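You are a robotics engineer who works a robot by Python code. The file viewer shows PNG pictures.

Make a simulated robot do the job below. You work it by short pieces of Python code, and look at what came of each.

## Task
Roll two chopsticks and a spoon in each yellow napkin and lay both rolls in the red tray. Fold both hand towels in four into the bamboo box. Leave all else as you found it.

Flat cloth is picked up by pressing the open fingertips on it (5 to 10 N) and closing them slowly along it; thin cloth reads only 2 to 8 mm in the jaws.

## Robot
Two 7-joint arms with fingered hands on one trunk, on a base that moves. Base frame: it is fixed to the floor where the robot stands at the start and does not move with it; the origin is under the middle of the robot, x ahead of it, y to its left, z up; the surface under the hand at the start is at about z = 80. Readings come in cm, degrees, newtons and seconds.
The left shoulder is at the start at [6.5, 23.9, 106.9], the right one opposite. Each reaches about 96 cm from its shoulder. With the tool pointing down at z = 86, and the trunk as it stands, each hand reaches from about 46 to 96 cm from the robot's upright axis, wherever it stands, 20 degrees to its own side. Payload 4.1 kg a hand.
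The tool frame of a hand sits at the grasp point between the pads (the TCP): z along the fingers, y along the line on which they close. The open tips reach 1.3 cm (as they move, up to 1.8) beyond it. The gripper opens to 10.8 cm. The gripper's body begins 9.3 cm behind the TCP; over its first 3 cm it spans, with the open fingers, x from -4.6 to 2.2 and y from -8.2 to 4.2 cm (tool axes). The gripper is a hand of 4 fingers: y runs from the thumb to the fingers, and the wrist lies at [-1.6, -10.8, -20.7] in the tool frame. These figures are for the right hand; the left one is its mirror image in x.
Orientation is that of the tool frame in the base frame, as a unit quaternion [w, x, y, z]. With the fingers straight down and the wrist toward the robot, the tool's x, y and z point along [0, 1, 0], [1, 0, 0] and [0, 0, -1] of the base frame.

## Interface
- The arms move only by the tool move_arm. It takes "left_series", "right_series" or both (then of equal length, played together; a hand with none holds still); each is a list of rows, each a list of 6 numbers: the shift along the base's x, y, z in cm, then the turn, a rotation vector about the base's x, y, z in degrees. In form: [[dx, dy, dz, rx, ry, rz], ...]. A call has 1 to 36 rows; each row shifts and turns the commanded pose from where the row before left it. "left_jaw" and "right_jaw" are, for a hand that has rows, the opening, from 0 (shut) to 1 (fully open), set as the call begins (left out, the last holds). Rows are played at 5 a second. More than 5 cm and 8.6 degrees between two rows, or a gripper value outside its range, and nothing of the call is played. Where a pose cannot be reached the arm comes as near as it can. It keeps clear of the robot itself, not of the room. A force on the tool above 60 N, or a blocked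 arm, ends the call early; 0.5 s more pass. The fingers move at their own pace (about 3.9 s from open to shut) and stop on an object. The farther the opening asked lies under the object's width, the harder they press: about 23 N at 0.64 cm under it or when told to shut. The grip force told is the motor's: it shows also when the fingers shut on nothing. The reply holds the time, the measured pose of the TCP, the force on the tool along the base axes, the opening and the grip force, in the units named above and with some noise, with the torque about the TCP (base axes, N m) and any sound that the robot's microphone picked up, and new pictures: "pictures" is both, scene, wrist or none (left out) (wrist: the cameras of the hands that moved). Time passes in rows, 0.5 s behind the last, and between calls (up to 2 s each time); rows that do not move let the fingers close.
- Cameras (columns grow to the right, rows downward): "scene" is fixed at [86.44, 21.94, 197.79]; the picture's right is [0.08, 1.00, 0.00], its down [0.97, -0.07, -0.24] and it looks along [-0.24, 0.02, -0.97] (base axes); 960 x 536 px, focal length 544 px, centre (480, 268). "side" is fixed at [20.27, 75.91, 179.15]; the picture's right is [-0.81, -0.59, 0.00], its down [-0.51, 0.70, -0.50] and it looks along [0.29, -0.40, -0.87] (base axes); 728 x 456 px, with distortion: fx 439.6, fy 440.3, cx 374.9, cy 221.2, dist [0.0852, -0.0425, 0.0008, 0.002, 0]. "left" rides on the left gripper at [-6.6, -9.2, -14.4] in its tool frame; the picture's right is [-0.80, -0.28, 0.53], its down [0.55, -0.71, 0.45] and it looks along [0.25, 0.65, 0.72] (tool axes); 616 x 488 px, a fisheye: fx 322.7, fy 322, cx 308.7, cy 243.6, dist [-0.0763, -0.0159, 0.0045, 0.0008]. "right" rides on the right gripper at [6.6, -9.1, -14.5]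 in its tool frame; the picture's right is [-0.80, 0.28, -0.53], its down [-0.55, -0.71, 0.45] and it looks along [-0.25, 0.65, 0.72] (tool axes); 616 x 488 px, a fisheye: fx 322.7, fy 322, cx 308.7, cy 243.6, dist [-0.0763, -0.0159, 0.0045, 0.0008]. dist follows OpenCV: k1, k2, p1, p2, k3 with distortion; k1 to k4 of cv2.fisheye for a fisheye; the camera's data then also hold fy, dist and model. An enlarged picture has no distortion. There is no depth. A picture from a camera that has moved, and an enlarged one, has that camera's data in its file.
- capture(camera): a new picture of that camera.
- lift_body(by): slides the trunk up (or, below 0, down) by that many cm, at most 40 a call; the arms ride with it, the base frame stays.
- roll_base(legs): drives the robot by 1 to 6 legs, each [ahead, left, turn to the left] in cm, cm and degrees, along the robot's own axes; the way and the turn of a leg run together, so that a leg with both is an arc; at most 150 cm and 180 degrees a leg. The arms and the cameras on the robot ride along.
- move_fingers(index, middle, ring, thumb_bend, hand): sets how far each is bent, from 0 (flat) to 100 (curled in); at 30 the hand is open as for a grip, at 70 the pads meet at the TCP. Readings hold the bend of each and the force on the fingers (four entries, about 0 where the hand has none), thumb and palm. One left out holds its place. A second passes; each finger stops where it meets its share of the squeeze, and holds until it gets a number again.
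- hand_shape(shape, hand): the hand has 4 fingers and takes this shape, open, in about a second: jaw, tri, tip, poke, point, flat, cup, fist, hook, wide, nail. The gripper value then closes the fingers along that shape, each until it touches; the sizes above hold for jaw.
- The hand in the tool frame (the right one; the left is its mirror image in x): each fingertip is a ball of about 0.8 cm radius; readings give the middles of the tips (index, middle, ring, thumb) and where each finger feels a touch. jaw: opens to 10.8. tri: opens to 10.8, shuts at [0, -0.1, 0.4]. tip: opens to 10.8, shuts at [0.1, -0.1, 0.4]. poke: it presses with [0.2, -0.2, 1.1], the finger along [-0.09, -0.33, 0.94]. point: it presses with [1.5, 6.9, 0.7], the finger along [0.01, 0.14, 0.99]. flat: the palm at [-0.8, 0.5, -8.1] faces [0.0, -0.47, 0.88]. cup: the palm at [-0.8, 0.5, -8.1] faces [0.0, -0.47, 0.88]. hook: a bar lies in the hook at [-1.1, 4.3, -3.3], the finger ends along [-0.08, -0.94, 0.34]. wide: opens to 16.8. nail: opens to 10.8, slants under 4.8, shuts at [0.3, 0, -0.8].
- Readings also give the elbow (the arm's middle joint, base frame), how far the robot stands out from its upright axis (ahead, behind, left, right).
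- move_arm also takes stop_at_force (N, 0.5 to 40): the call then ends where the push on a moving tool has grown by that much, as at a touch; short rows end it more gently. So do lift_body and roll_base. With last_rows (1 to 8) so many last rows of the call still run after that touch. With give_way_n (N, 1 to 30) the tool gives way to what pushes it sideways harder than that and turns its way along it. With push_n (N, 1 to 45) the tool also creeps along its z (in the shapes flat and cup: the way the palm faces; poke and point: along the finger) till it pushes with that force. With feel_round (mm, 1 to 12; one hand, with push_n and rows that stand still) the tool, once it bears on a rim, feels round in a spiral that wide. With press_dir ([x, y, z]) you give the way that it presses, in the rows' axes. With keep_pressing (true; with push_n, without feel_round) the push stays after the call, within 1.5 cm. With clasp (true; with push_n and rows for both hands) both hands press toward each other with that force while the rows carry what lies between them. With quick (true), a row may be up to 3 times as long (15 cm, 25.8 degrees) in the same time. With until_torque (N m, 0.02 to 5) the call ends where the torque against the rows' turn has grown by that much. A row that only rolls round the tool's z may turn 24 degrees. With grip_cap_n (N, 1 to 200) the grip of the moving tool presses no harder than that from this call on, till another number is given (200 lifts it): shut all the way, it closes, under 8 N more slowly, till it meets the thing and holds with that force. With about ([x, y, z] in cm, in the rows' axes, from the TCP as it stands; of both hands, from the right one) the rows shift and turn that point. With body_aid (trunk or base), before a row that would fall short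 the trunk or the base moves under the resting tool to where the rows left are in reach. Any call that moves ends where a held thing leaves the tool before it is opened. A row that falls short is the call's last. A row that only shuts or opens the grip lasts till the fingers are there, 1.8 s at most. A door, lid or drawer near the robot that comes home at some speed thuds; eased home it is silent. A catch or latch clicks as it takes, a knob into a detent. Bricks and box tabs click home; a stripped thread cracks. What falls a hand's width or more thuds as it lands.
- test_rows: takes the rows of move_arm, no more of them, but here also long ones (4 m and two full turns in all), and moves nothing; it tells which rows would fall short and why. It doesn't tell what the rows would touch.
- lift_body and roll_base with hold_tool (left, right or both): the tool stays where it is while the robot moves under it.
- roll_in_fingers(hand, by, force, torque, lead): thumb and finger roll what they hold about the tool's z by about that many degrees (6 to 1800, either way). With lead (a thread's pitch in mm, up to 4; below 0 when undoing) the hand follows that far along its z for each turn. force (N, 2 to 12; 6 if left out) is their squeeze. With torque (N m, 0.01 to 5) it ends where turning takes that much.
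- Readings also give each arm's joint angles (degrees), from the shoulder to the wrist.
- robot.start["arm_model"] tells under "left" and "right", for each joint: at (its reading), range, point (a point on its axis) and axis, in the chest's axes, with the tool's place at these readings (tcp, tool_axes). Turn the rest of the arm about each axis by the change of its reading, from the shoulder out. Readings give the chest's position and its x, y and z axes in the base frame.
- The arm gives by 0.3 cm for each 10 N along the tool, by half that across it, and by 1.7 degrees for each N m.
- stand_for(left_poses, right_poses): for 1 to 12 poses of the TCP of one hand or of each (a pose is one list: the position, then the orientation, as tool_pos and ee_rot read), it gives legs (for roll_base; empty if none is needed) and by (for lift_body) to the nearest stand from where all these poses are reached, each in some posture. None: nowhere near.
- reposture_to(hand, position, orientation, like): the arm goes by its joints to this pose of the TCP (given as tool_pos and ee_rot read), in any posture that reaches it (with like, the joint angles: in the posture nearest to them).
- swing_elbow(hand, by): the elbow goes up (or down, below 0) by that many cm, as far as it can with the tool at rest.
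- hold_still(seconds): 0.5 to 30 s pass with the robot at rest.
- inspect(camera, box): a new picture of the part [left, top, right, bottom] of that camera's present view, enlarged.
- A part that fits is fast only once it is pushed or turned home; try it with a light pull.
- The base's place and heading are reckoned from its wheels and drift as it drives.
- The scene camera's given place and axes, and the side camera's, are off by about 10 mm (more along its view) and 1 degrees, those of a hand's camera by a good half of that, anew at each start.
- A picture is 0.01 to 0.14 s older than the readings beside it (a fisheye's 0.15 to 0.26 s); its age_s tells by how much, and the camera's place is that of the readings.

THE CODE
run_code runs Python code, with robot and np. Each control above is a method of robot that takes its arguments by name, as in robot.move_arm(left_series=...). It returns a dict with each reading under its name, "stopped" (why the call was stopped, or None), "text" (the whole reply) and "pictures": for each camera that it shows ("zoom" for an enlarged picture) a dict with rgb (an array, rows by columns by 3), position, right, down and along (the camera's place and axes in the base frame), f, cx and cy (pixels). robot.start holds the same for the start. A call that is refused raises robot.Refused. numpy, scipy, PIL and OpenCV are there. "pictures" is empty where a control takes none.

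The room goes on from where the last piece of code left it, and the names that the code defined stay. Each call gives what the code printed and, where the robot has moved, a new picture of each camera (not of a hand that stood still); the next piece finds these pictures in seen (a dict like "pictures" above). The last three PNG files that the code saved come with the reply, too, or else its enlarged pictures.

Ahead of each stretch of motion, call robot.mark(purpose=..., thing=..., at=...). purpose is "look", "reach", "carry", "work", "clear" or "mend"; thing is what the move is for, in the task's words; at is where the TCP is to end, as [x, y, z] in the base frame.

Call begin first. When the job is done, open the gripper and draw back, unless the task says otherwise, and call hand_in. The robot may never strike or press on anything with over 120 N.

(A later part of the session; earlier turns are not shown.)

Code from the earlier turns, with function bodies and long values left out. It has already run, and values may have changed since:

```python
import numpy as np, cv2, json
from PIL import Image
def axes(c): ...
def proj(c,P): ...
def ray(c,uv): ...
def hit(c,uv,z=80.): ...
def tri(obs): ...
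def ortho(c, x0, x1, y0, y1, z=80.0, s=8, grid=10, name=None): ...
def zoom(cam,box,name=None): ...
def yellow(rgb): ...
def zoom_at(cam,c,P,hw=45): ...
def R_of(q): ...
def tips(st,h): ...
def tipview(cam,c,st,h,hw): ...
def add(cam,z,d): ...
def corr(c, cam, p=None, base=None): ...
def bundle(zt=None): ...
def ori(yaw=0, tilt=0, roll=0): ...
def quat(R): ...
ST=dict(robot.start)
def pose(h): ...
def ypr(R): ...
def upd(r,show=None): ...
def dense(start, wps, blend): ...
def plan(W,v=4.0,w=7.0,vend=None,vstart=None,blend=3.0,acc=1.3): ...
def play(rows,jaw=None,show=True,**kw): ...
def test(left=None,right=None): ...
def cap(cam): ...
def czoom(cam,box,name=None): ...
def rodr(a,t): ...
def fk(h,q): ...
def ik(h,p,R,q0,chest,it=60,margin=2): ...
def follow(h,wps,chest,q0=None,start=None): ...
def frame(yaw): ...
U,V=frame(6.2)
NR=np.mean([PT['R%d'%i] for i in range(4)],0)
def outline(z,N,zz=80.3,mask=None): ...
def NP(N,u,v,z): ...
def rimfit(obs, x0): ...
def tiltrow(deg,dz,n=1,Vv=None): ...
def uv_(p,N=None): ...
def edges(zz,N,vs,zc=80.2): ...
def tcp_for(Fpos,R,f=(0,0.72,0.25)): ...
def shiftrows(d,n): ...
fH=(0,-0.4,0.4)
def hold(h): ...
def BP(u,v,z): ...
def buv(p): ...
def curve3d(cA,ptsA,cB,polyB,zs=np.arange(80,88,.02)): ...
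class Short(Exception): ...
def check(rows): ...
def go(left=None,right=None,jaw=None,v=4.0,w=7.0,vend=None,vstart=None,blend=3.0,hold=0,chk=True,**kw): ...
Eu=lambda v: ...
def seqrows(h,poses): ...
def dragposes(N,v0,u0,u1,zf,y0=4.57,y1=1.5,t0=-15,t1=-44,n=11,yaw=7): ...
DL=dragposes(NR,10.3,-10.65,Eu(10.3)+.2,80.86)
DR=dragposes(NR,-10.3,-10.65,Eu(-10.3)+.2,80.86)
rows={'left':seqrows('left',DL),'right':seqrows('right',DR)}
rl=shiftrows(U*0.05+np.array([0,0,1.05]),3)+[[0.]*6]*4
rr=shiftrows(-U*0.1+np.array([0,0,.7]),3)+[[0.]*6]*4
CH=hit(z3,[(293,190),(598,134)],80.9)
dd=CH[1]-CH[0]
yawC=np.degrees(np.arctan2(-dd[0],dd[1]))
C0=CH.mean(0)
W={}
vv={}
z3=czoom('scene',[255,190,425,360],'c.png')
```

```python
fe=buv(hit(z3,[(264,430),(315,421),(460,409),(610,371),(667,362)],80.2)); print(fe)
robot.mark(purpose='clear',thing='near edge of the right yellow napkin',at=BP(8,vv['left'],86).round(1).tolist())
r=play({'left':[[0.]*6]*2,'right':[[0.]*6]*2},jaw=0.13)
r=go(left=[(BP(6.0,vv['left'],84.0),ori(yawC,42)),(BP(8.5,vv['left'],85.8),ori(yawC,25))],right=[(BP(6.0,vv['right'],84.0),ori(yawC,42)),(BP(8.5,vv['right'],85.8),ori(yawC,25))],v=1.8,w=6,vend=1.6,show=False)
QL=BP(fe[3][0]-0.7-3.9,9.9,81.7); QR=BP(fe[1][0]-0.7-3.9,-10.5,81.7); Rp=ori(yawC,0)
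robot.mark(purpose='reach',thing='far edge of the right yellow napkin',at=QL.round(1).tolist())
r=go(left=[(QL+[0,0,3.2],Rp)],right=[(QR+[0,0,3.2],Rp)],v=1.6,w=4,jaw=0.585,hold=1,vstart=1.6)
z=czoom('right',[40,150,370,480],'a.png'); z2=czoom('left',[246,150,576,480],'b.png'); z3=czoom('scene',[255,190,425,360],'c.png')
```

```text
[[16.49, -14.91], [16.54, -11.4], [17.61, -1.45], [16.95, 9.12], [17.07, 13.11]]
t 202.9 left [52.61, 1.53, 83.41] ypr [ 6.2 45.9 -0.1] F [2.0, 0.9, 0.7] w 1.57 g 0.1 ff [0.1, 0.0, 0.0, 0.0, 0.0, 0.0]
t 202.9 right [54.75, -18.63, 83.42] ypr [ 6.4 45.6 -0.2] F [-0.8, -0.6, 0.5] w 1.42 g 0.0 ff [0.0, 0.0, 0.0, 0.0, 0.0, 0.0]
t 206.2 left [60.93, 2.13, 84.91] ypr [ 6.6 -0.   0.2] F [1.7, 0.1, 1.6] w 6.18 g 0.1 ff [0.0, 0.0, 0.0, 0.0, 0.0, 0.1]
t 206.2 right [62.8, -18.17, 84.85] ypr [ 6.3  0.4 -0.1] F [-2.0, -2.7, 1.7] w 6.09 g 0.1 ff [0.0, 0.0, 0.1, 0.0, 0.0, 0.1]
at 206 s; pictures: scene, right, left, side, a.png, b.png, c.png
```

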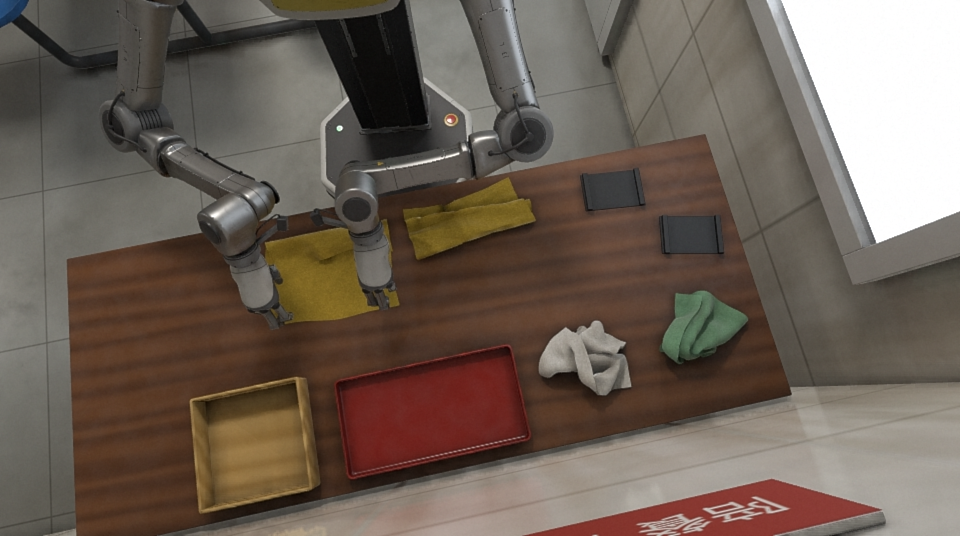

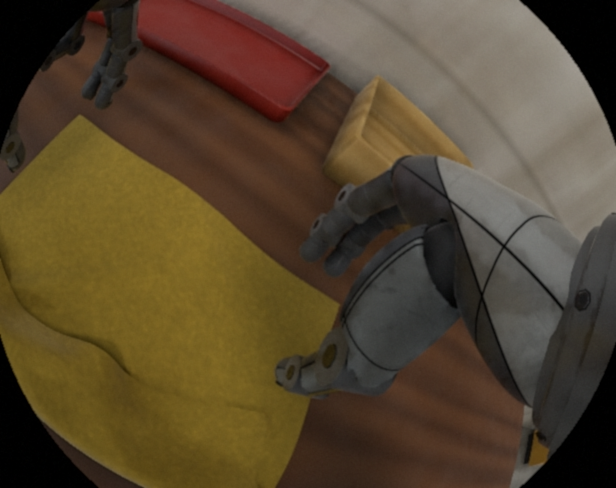

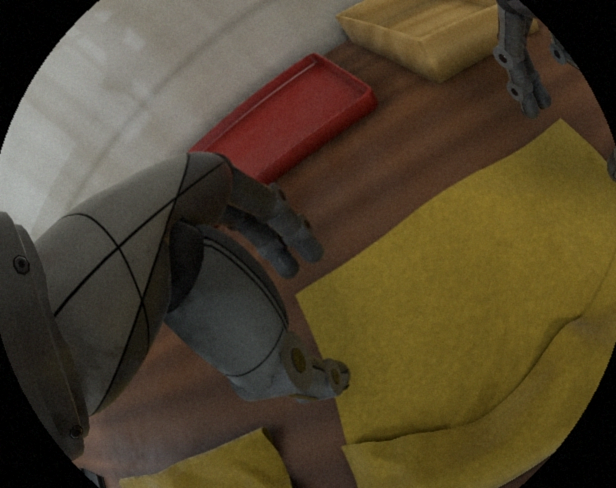

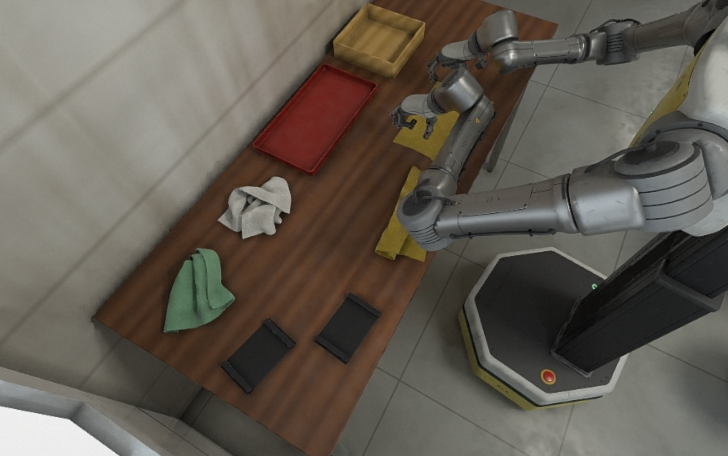

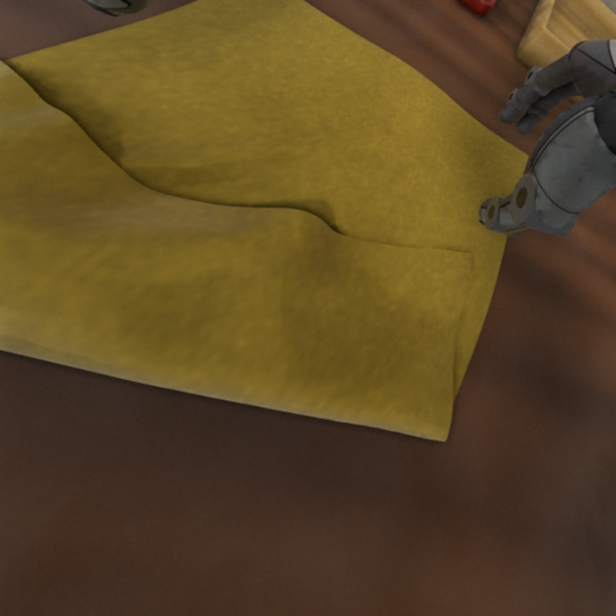

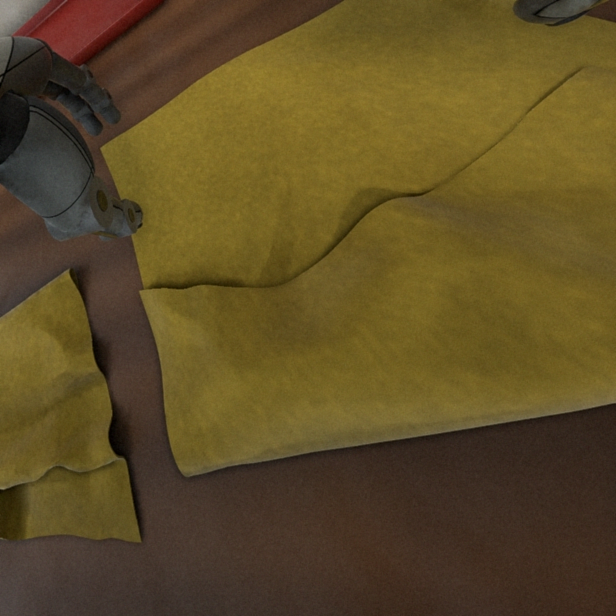

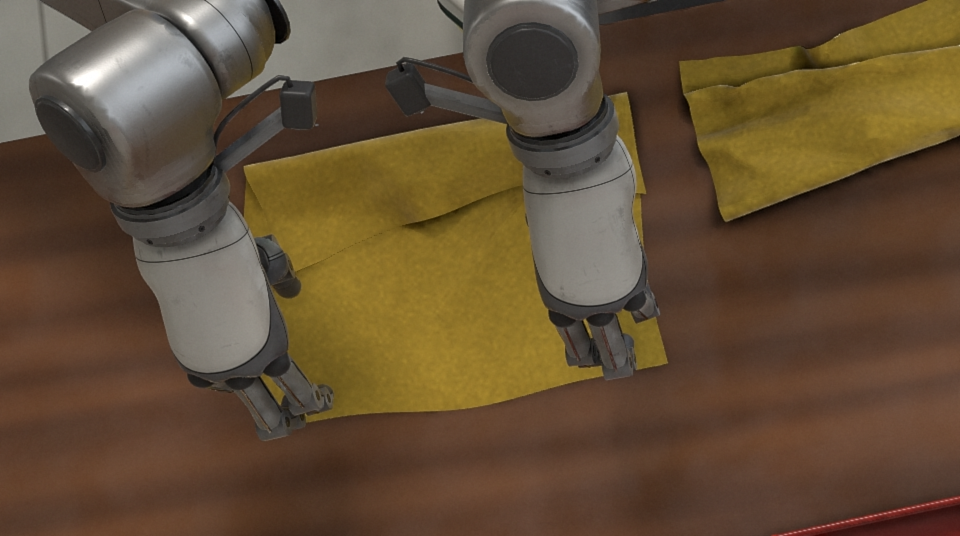

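```python
r=go(left=[(QL,Rp)],right=[(QR,Rp)],v=1.3,vend=.4)
r=play({'left':[[0.]*6]*6,'right':[[0.]*6]*6},push_n=9)
for h in('left','right'): T_=tips(ST,h); print(h,buv(T_),T_[:,2].round(2),r.get(h+'_touch'),ST[h+'_elbow'])
r=play({'left':[[0.]*6]*8,'right':[[0.]*6]*8},push_n=9,jaw=0,grip_cap_n=12)
for h in('left','right'): T_=tips(ST,h); print(h,buv(T_),T_[:,2].round(2),r.get(h+'_touch'))
z=czoom('right',[10,70,190,250],'a.png'); z2=czoom('left',[435,50,615,230],'b.png'); z3=czoom('scene',[255,190,425,360],'c.png')
```

```text
t 207.3 left [60.97, 2.18, 81.69] ypr [ 6.2 -0.4  0.1] F [2.7, -1.0, 2.9] w 6.18 g 0.1 ff [0.1, 0.0, 0.0, 0.1, 0.1, 0.1]
t 207.3 right [62.77, -18.21, 81.71] ypr [ 6.3  0.  -0.2] F [-2.9, -1.2, 2.7] w 6.09 g 0.1 ff [0.0, 0.0, 0.0, 0.0, 0.0, 0.0]
t 209.0 left [60.96, 2.15, 81.28] ypr [ 6.2 -0.5 -0. ] F [3.8, 0.2, 9.2] w 6.32 g 0.0 ff [0.0, 0.0, 0.1, 0.0, 2.2, 0.1]
t 209.0 right [62.8, -18.19, 81.28] ypr [ 6.3 -0.4 -0.3] F [-1.8, -0.5, 10.4] w 6.32 g 0.0 ff [0.1, 0.0, 0.0, 0.0, 0.0, 0.0]
left [[16.32, 8.99], [16.27, 10.78], [11.63, 12.61], [8.36, 10.32]] [81.   80.9  87.2  80.97] [None, None, None, [0.06, -4.48, 1.37]] [36.2, 33.8, 101.7]
right [[15.91, -9.58], [15.75, -11.44], [11.07, -13.2], [8.0, -10.95]] [80.94 80.94 87.36 80.98] None [25.8, -42.1, 97.2]
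t 214.5 left [60.9, 2.13, 81.4] ypr [ 6.  -0.1 -0.1] F [0.1, -0.8, 8.4] w 0.0 g 11.8 ff [0.0, 0.0, 0.1, 0.0, 4.1, 0.0]
t 214.5 right [62.72, -18.17, 81.37] ypr [ 6.3 -0.4  0.4] F [-1.6, -1.2, 8.5] w 0.0 g 11.8 ff [0.0, 0.0, 0.0, 0.0, 0.6, 0.0]
left [[12.48, 9.03], [12.45, 10.92], [11.85, 12.62], [11.33, 9.8]] [80.96 80.98 88.47 80.93] [None, None, None, [-0.45, -1.52, 1.42]]
right [[12.12, -9.58], [12.13, -11.47], [11.44, -13.16], [10.93, -10.37]] [81.   81.05 88.43 81.01] [None, None, None, [0.46, -1.35, 1.41]]
at 215 s; pictures: scene, right, left, side, a.png, b.png, c.png
```

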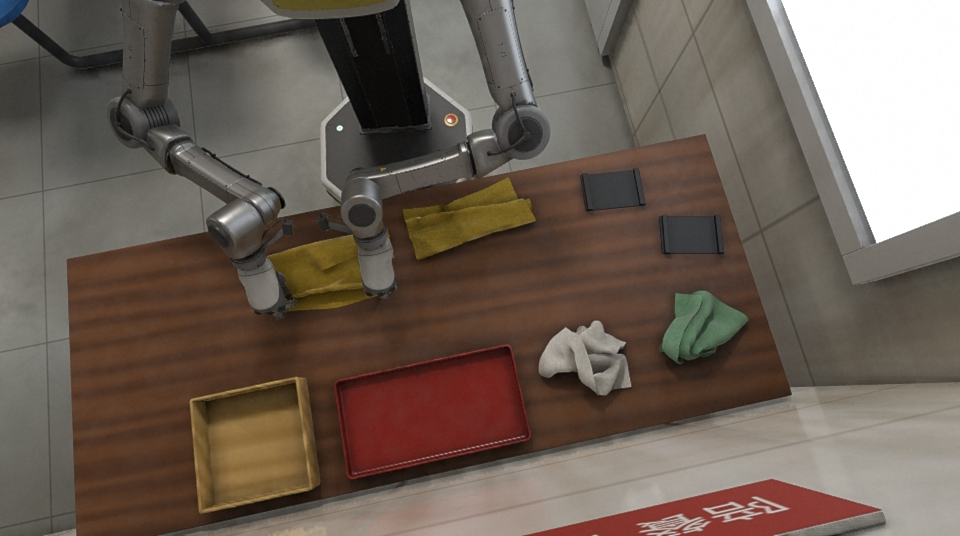

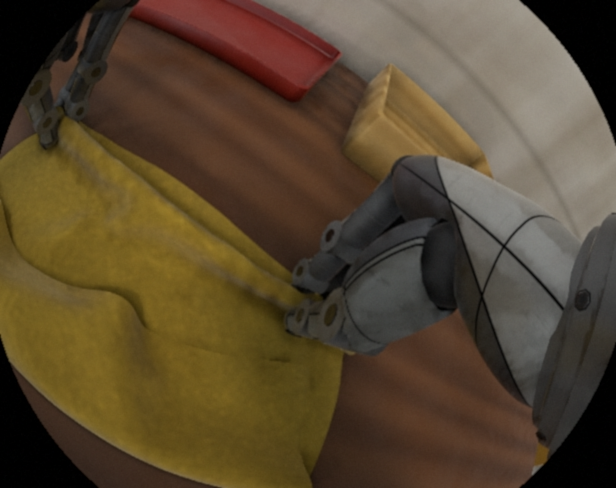

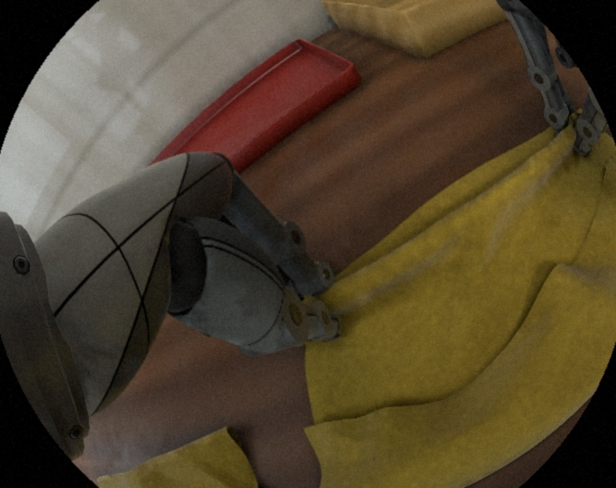

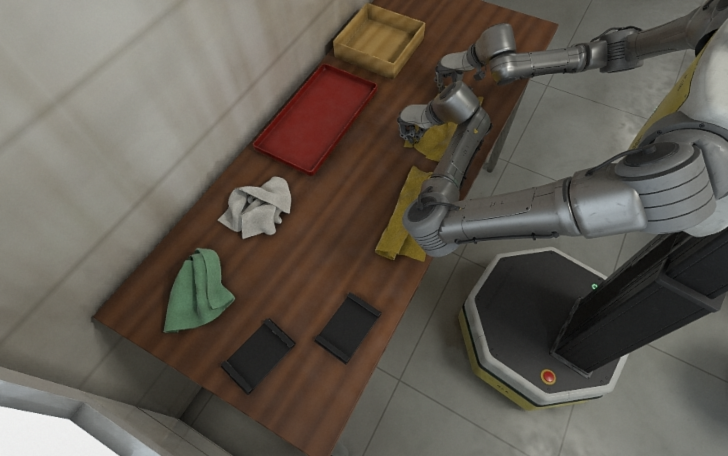

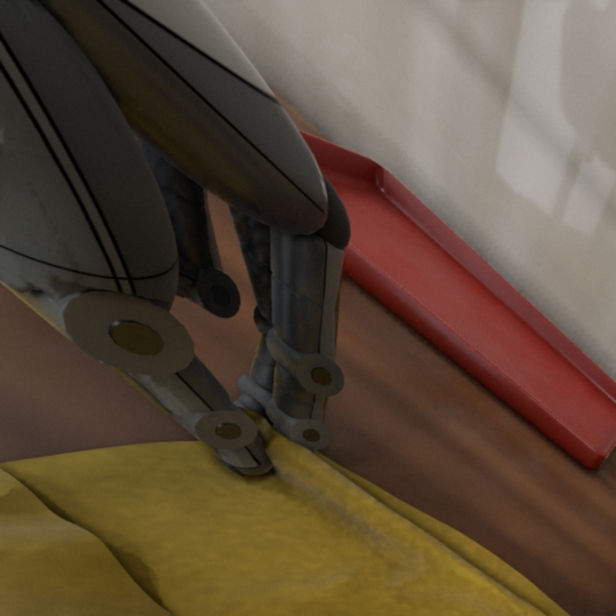

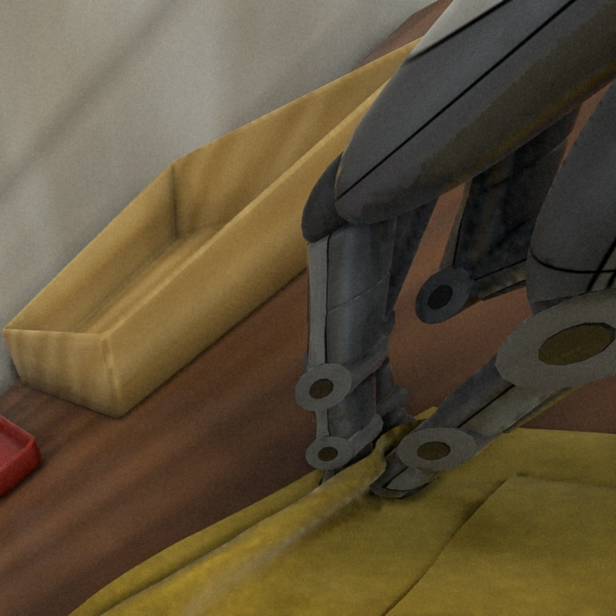

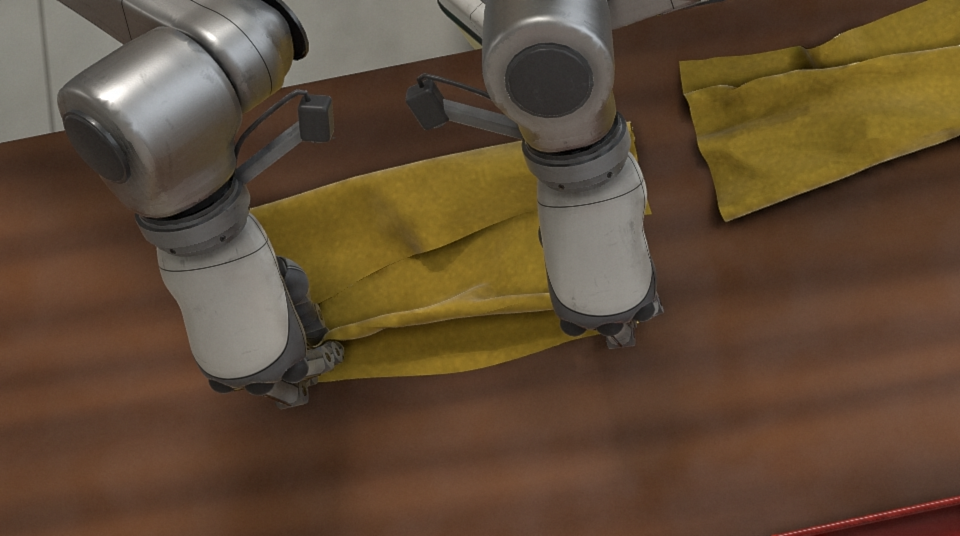

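```python
near=hit(z3,[(257,207),(400,165),(520,141),(630,121)],81.3); print(buv(near))
dd=near[3]-near[0]; yawC=np.degrees(np.arctan2(-dd[0],dd[1])); Ub,Vb=frame(yawC); Cn=near.mean(0); C0=Cn-Vb*((Cn-C0)@Vb); print(yawC,buv(near))
W={}
for h in('left','right'):
    u0,v0=buv(hold(h))[0]; print(h,u0,v0); ex=u0-11.5
    W[h]=[(tcp_for(BP(u,v0*.99,zz),ori(yawC,t),fH),ori(yawC,t)) for u,zz,t in[(u0-1.0,83.6,-4),(7.8+.4*ex,86+.7*ex,-12),(4.3,86.5+ex,-20),(1.0-.6*ex,85.2+.6*ex,-27),(-0.8-ex,83.3,-31)]]
robot.mark(purpose='work',thing='wrap the far edge of the right yellow napkin over the bundle',at=W['left'][-1][0].round(1).tolist())
r=go(**W,v=1.6,w=6,vend=.5,vstart=.5,blend=1.5)
Image.fromarray(np.hstack([czoom('right',[20,100,350,430])['rgb'],czoom('left',[286,80,616,410])['rgb']])).save('a.png')
z4=czoom('side',[400,75,520,185],'b.png'); z5=czoom('scene',[260,210,405,300],'c.png')
```

```text
[[0.89, -13.41], [-0.26, -3.15], [-0.4, 5.44], [-0.39, 13.35]]
9.128291070468746 [[0.26, -13.43], [-0.39, -3.13], [-0.13, 5.46], [0.26, 13.35]]
left 12.41 9.31
right 10.98 -11.02
t 217.7 left [46.72, -0.19, 83.52] ypr [  9.1 -31.2   0.1] F [1.9, -1.0, 2.5] w 0.0 g 11.9 ff [0.0, 0.0, 0.0, 0.1, 0.0, 0.0]
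t 217.7 right [51.3, -19.92, 83.49] ypr [  9.3 -30.8  -0.5] F [0.1, -1.4, 3.1] w 0.0 g 12.4 ff [0.1, 0.0, 0.0, 0.0, 0.0, 0.0]
at 220 s; pictures: scene, right, left, side, a.png, b.png, c.png
```

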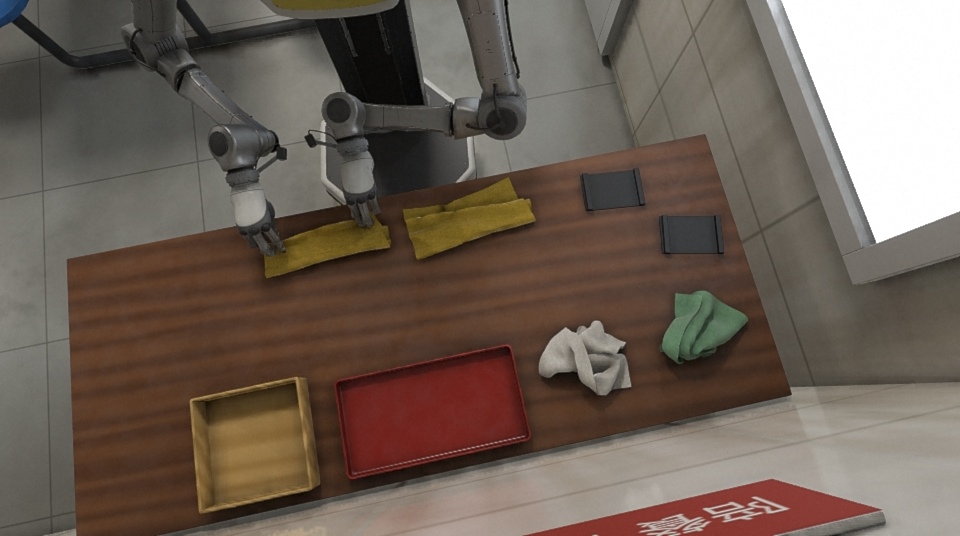

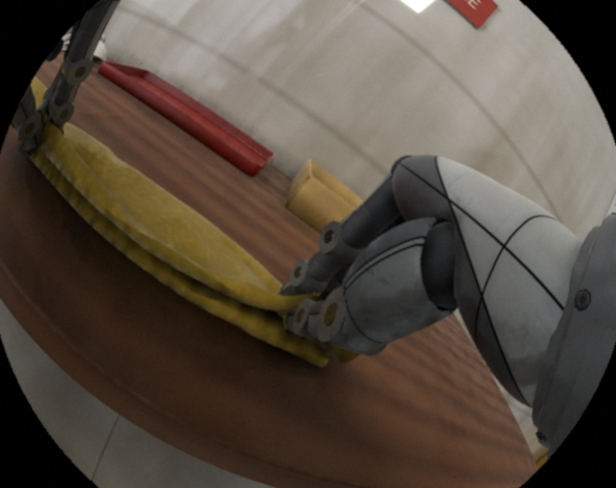

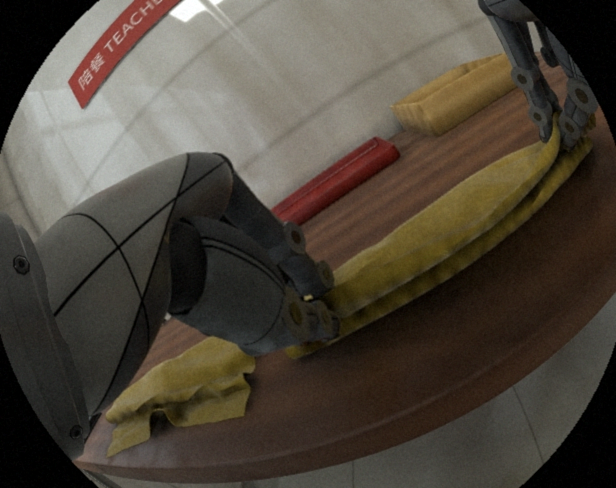

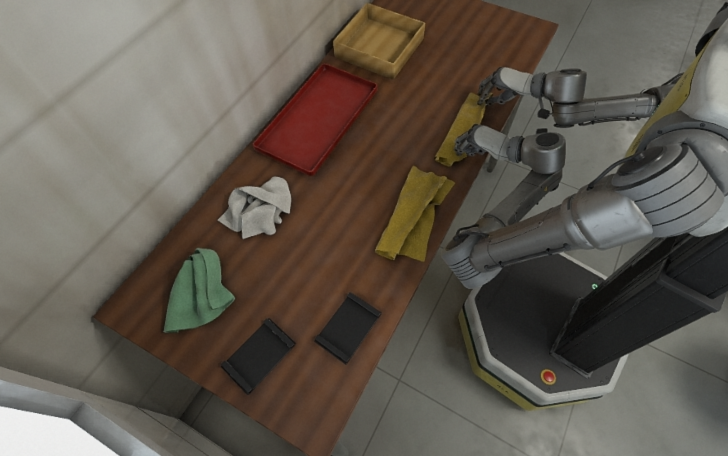

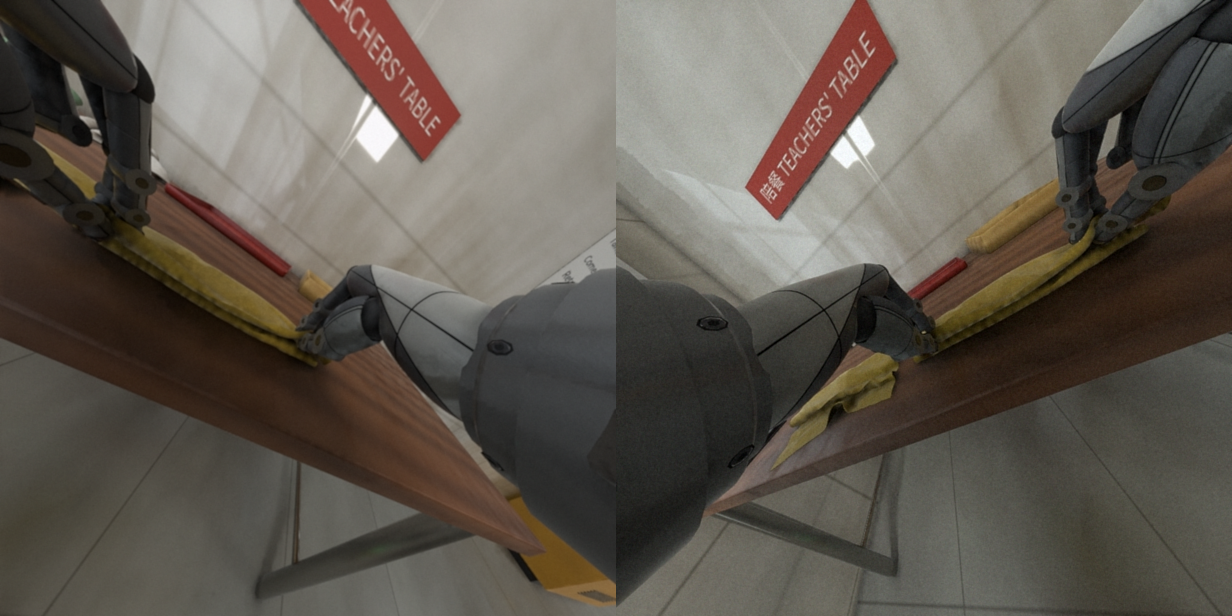

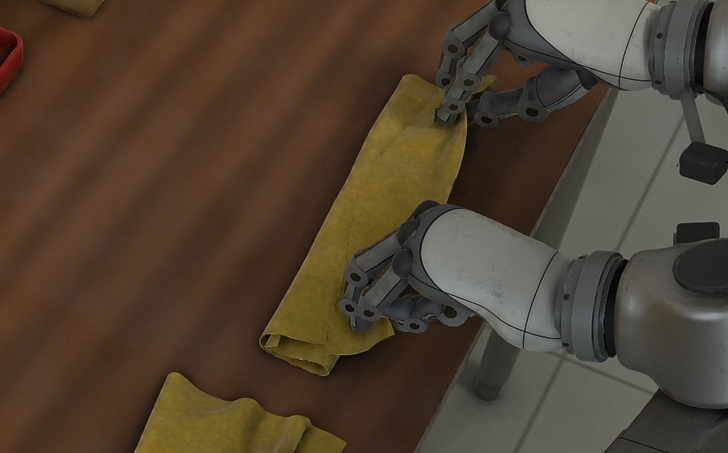

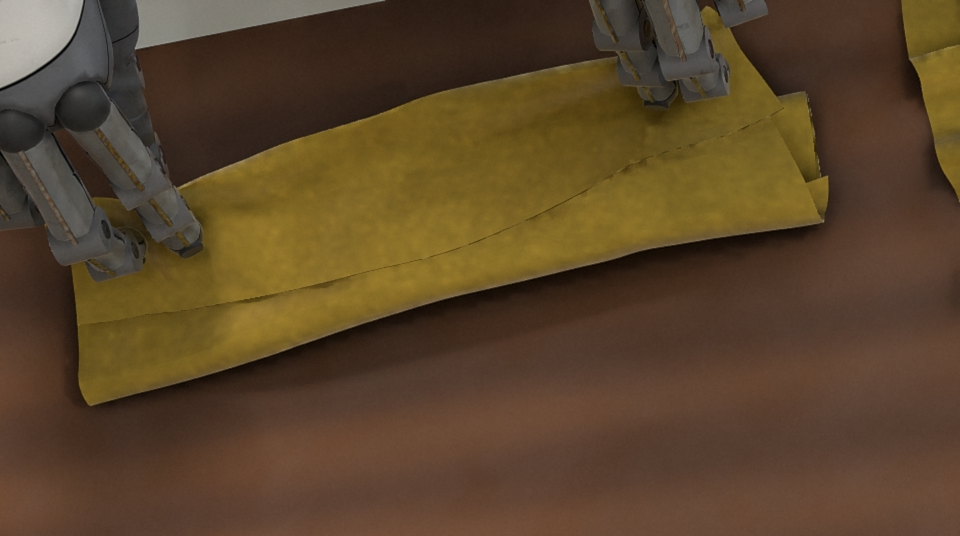

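```python
pl,pr=pose('left')[0],pose('right')[0]; Rt=ori(yawC,-31)
r=go(left=[(pl-Ub*.3+[0,0,-.6],Rt)],right=[(pr-Ub*.7+[0,0,-.6],Rt)],v=.5,vend=.4)
pl,pr=pose('left')[0],pose('right')[0]
robot.mark(purpose='clear',thing='far edge of the right yellow napkin',at=(pl-Ub*4+[0,0,4]).round(1).tolist())
r=play({'left':[[0.]*6]*2,'right':[[0.]*6]*2},jaw=0.14)
r=go(left=[(pl-Ub*3.5+[0,0,.1],ori(yawC,-28)),(pl-Ub*3+[0,0,4],ori(yawC,-15))],right=[(pr-Ub*4+[0,0,.1],ori(yawC,-28)),(pr-Ub*3.5+[0,0,4],ori(yawC,-12))],v=1.3,w=5,blend=1.2)
za=czoom('right',[30,90,330,390]); zb=czoom('left',[300,70,600,370])
Image.fromarray(np.hstack([za['rgb'],zb['rgb']])).save('a.png')
z4=czoom('side',[400,75,520,185],'b.png'); z5=czoom('scene',[260,210,405,300],'c.png')
```

```text
t 220.9 left [46.47, -0.23, 82.91] ypr [  9.1 -31.2   0.1] F [1.9, -1.5, 2.8] w 0.0 g 11.9 ff [0.0, 0.0, 0.1, 0.1, 0.0, 0.1]
t 220.9 right [50.69, -20.04, 82.92] ypr [  8.9 -30.8   0.2] F [-0.7, -1.4, 2.2] w 0.0 g 12.0 ff [0.0, 0.0, 0.0, 0.0, 0.0, 0.0]
t 222.4 left [46.45, -0.23, 82.92] ypr [  9.1 -31.2   0.1] F [1.7, -1.4, 2.8] w 1.68 g 0.0 ff [0.0, 0.1, 0.0, 0.1, 0.0, 0.0]
t 222.4 right [50.66, -20.03, 82.94] ypr [  8.9 -30.8   0.2] F [-0.6, -1.6, 2.3] w 1.51 g 0.1 ff [0.1, 0.0, 0.0, 0.0, 0.0, 0.1]
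t 224.3 left [43.52, -0.74, 86.95] ypr [  9.5 -14.8  -0.3] F [0.7, 1.7, 0.1] w 1.68 g 0.0 ff [0.0, 0.0, 0.0, 0.1, 0.0, 0.0]
t 224.3 right [47.24, -20.67, 86.87] ypr [  9.  -12.1  -0.1] F [-1.2, 0.1, 1.8] w 1.51 g 0.1 ff [0.1, 0.0, 0.0, 0.1, 0.0, 0.0]
at 224 s; pictures: scene, right, left, side, a.png, b.png, c.png
```

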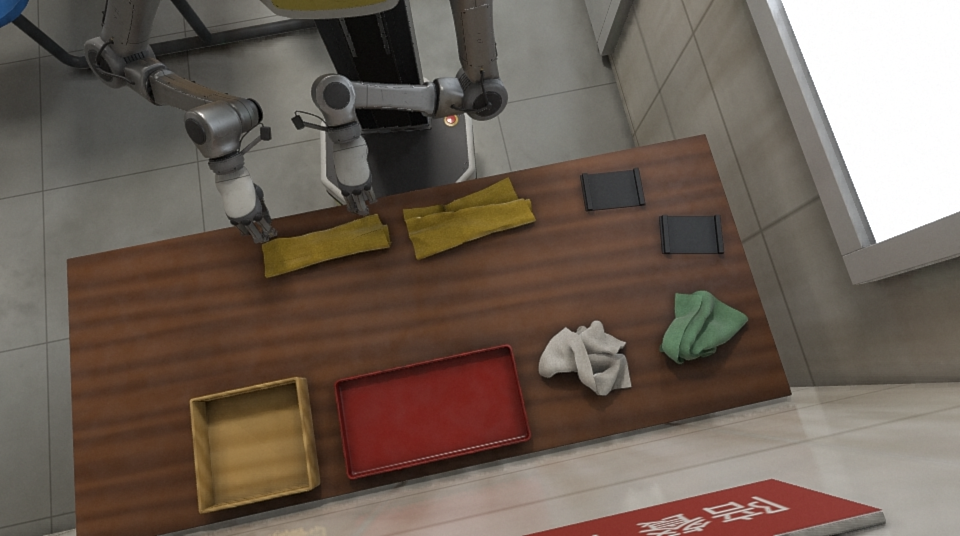

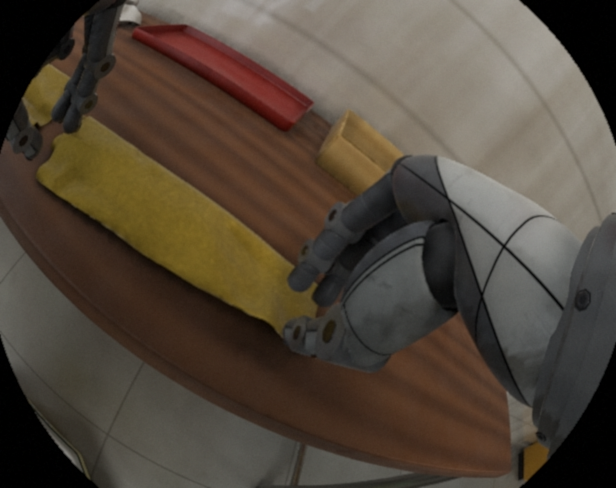

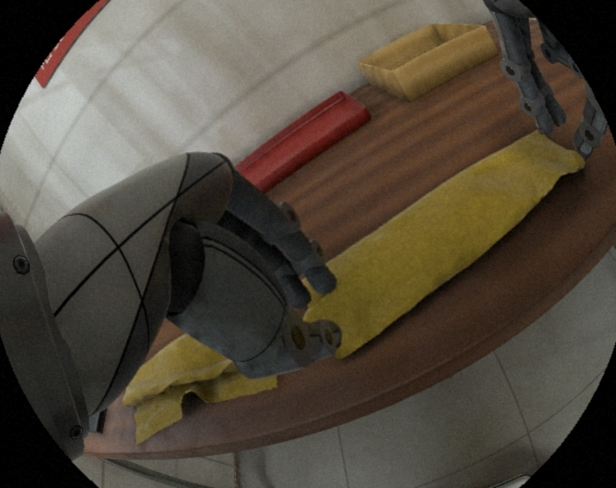

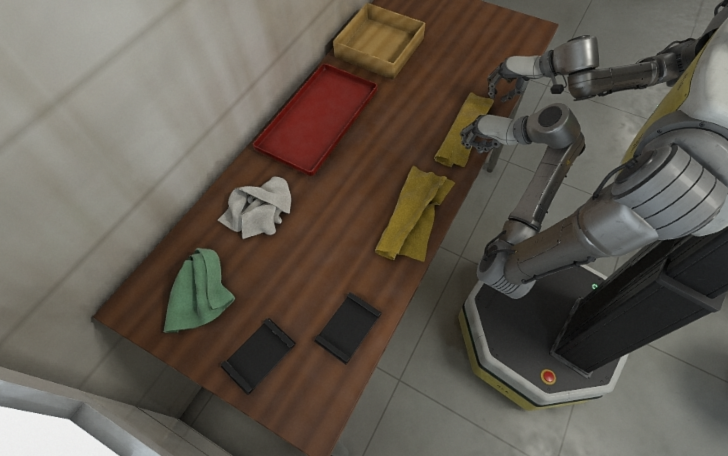

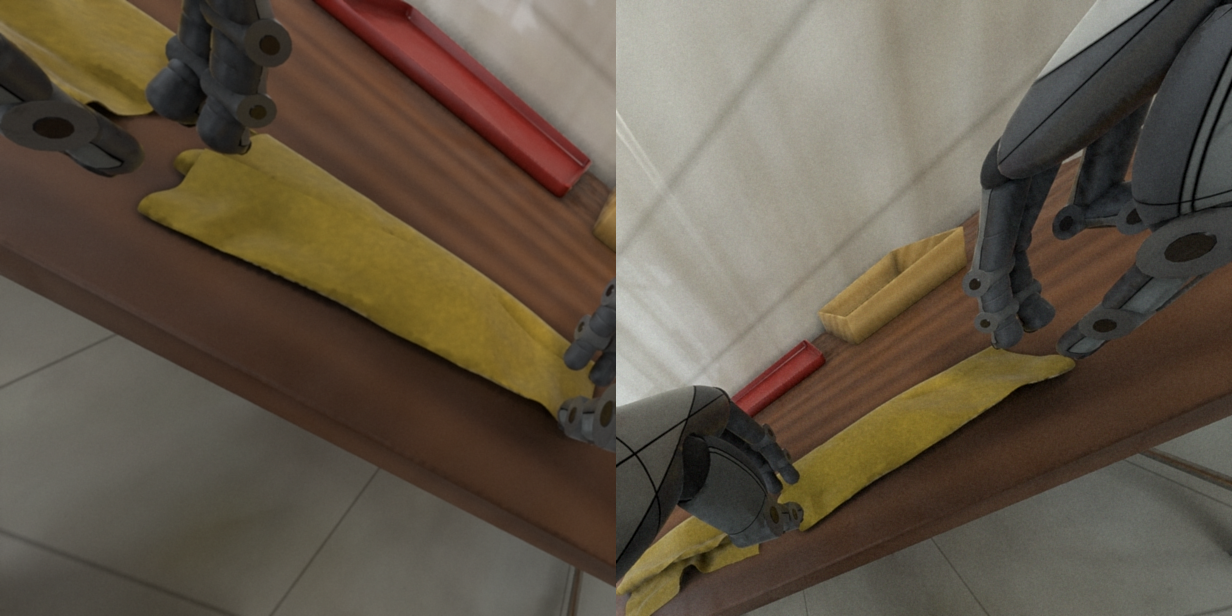

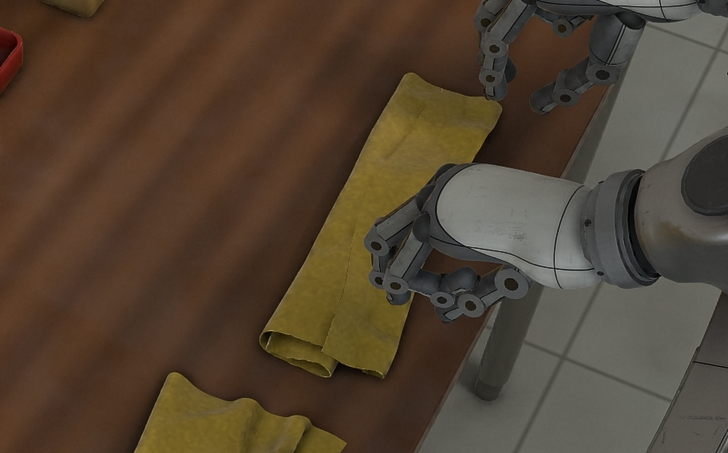

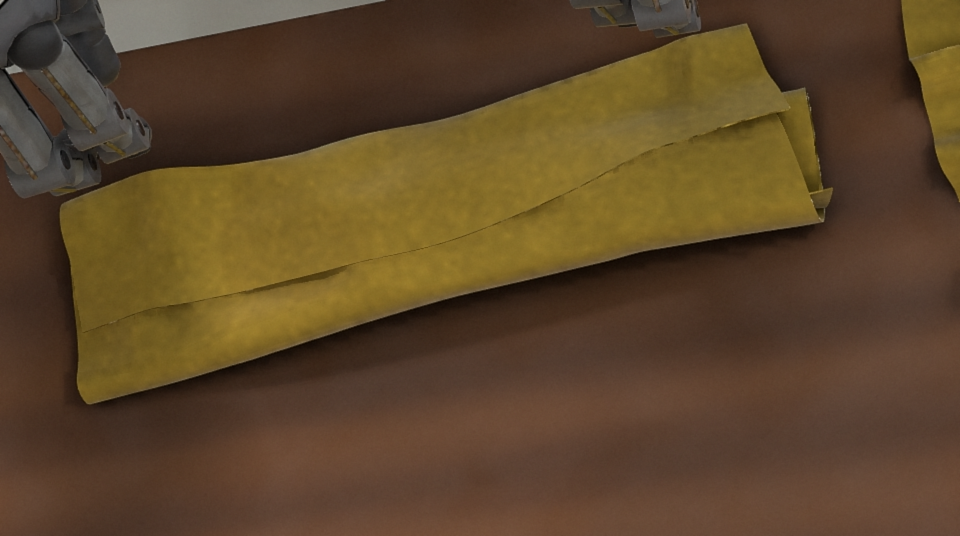

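```python
za=czoom('right',[110,130,310,330],'a.png'); zs=czoom('side',[440,85,510,150],'b.png'); zb=czoom('left',[400,120,590,310],'c.png')
print('edge',buv(hit(z5,[(80,332),(170,306),(270,288),(340,269),(450,240),(540,206),(640,155),(720,130),(790,110)],82.4)))
print('apex',buv(hit(z5,[(62,205),(160,169),(260,161),(380,130),(450,117),(600,68),(747,24)],81.0)))
print('far',buv(hit(z5,[(90,404),(240,365),(350,328),(450,297),(640,252),(822,222)],81.6)))
```

```text
edge [[2.71, -14.24], [2.51, -10.88], [2.71, -7.18], [2.61, -4.55], [2.47, -0.41], [1.97, 3.05], [0.91, 7.03], [0.66, 10.11], [0.51, 12.81]]
apex [[-2.79, -14.66], [-3.32, -10.86], [-2.73, -7.15], [-2.87, -2.55], [-2.75, 0.1], [-3.32, 5.98], [-3.73, 11.74]]
far [[5.25, -14.56], [5.09, -8.95], [4.66, -4.77], [4.37, -0.97], [4.34, 6.21], [4.8, 13.02]]
at 224 s; pictures: a.png, b.png, c.png
```

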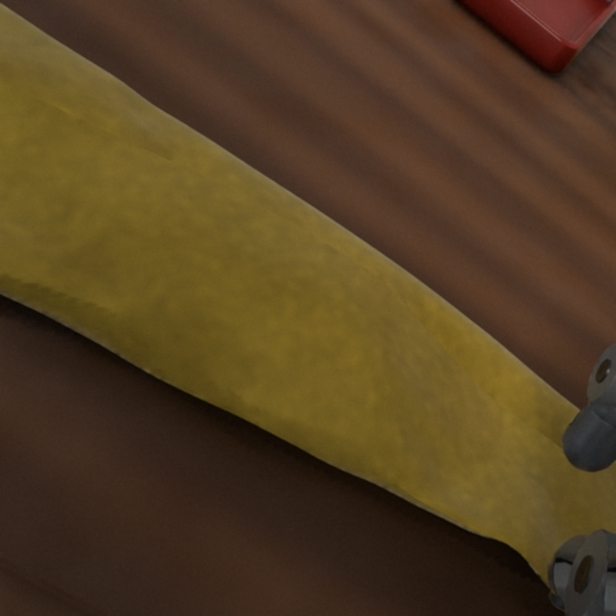

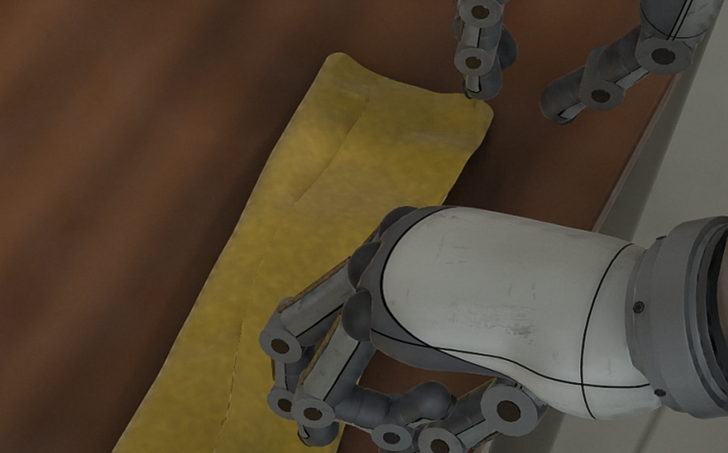

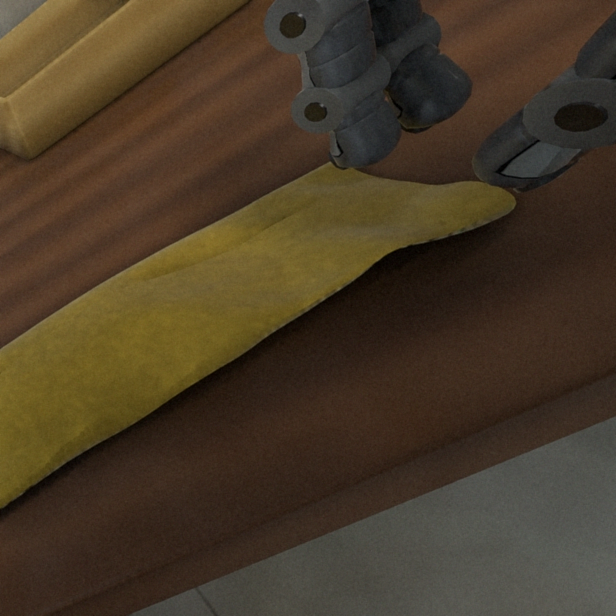

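```python
E3=curve3d(z5,[(80,332),(170,306),(270,288),(340,269),(400,254),(450,240),(540,206),(590,183)],zs,[(368,97),(360,120),(335,160),(312,185),(293,203),(265,262),(241,320),(235,370),(225,425)])
print([(buv(p[:3])[0],round(float(p[2]),2),round(float(p[3]),1)) for p in E3])
E3=curve3d(z5,[(170,306),(270,288),(340,269)],zb,[(310,205),(275,222),(240,245),(190,265),(140,282)])
print([(buv(p[:3])[0],round(float(p[2]),2),round(float(p[3]),1)) for p in E3])
E3=curve3d(z5,[(62,205),(160,169),(260,161),(380,130),(450,117)],zb,[(516,203),(470,230),(405,246),(380,256),(300,315),(200,380),(100,442),(0,507)])
print('apex',[(buv(p[:3])[0],round(float(p[2]),2),round(float(p[3]),1)) for p in E3])
E3=curve3d(z5,[(240,365),(350,328),(450,297),(640,252)],za,[(0,5),(150,102),(300,200),(440,297),(575,405)])
print('far',[(buv(p[:3])[0],round(float(p[2]),2),round(float(p[3]),1)) for p in E3])
```

```text
[([1.92, -15.06], 80.0, 21.0), ([2.08, -11.28], 81.1, 0.4), ([2.37, -7.47], 81.38, 0.2), ([2.63, -4.54], 82.46, 0.3), ([2.55, -2.31], 82.36, 0.5), ([2.46, -0.42], 82.36, 0.1), ([2.02, 3.08], 82.54, 0.2), ([1.45, 4.98], 82.14, 0.3)]
[([2.22, -11.16], 81.5, 0.4), ([2.51, -7.36], 81.78, 0.5), ([2.58, -4.58], 82.32, 11.5)]
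apex [([-2.83, -14.69], 80.9, 0.3), ([-2.9, -10.53], 82.1, 0.3), ([-2.7, -7.13], 81.1, 0.1), ([-2.92, -2.58], 80.88, 0.4), ([-2.9, 0.03], 80.62, 0.9)]
far [([4.96, -9.09], 81.16, 0.4), ([4.73, -4.72], 81.8, 1.2), ([4.51, -0.87], 82.04, 1.7), ([4.46, 6.27], 81.98, 1.4)]
at 224 s; pictures: none, as the robot has not moved
```

```python
fO=(0,3.7,0.42); Rt=ori(yawC,8); vS=-5.9
robot.mark(purpose='work',thing='open the hem of the right yellow napkin',at=tcp_for(BP(-.3,vS,82.2),Rt,fO).round(1).tolist())
r=go(right=[(tcp_for(BP(3.6,vS,85.5),Rt,fO),Rt),(tcp_for(BP(3.6,vS,83.6),Rt,fO),Rt)],left=[(BP(-3,15,88),ori(yawC,-12)),(BP(-3,15,88.01),ori(yawC,-12))],jaw={'right':0.55},v=1.5,w=4,vend=.5,blend=1)
r=go(right=[(tcp_for(BP(3.5,vS,82.3),Rt,fO),Rt),(tcp_for(BP(-0.2,vS,82.2),Rt,fO),Rt)],v=.5,vend=.4,blend=.6)
T_=tips(ST,'right'); print(buv(T_),T_[:,2].round(2),ST['right_fingertips'])
za=czoom('right',[130,150,400,420],'a.png'); zb=czoom('left',[400,100,600,300],'b.png'); z5=czoom('scene',[260,210,405,300],'c.png')
```

```text
t 226.1 left [44.42, 5.31, 88.03] ypr [  9.3 -12.1  -0. ] F [2.1, -0.3, 1.5] w 1.68 g 0.1 ff [0.0, 0.0, 0.0, 0.0, 0.0, 0.0]
t 226.1 right [50.64, -14.84, 84.59] ypr [9.3 7.9 0.2] F [-0.3, -0.7, 1.1] w 5.63 g 0.0 ff [0.0, 0.0, 0.0, 0.0, 0.0, 0.1]
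t 228.7 right [46.91, -15.49, 83.18] ypr [ 9.2  8.  -0.3] F [0.0, -0.9, 1.6] w 5.65 g 0.1 ff [0.1, 0.0, 0.0, 0.0, 0.0, 0.0]
[[-0.16, -4.97], [-0.16, -6.81], [-3.75, -8.52], [-7.59, -6.34]] [82.18 82.33 89.29 83.46] [[0.91, 3.75, 0.48], [-0.93, 3.72, 0.34], [-2.67, -0.8, -6.04], [-0.45, -3.79, 0.25]]
at 229 s; pictures: scene, right, left, side, a.png, b.png, c.png
```

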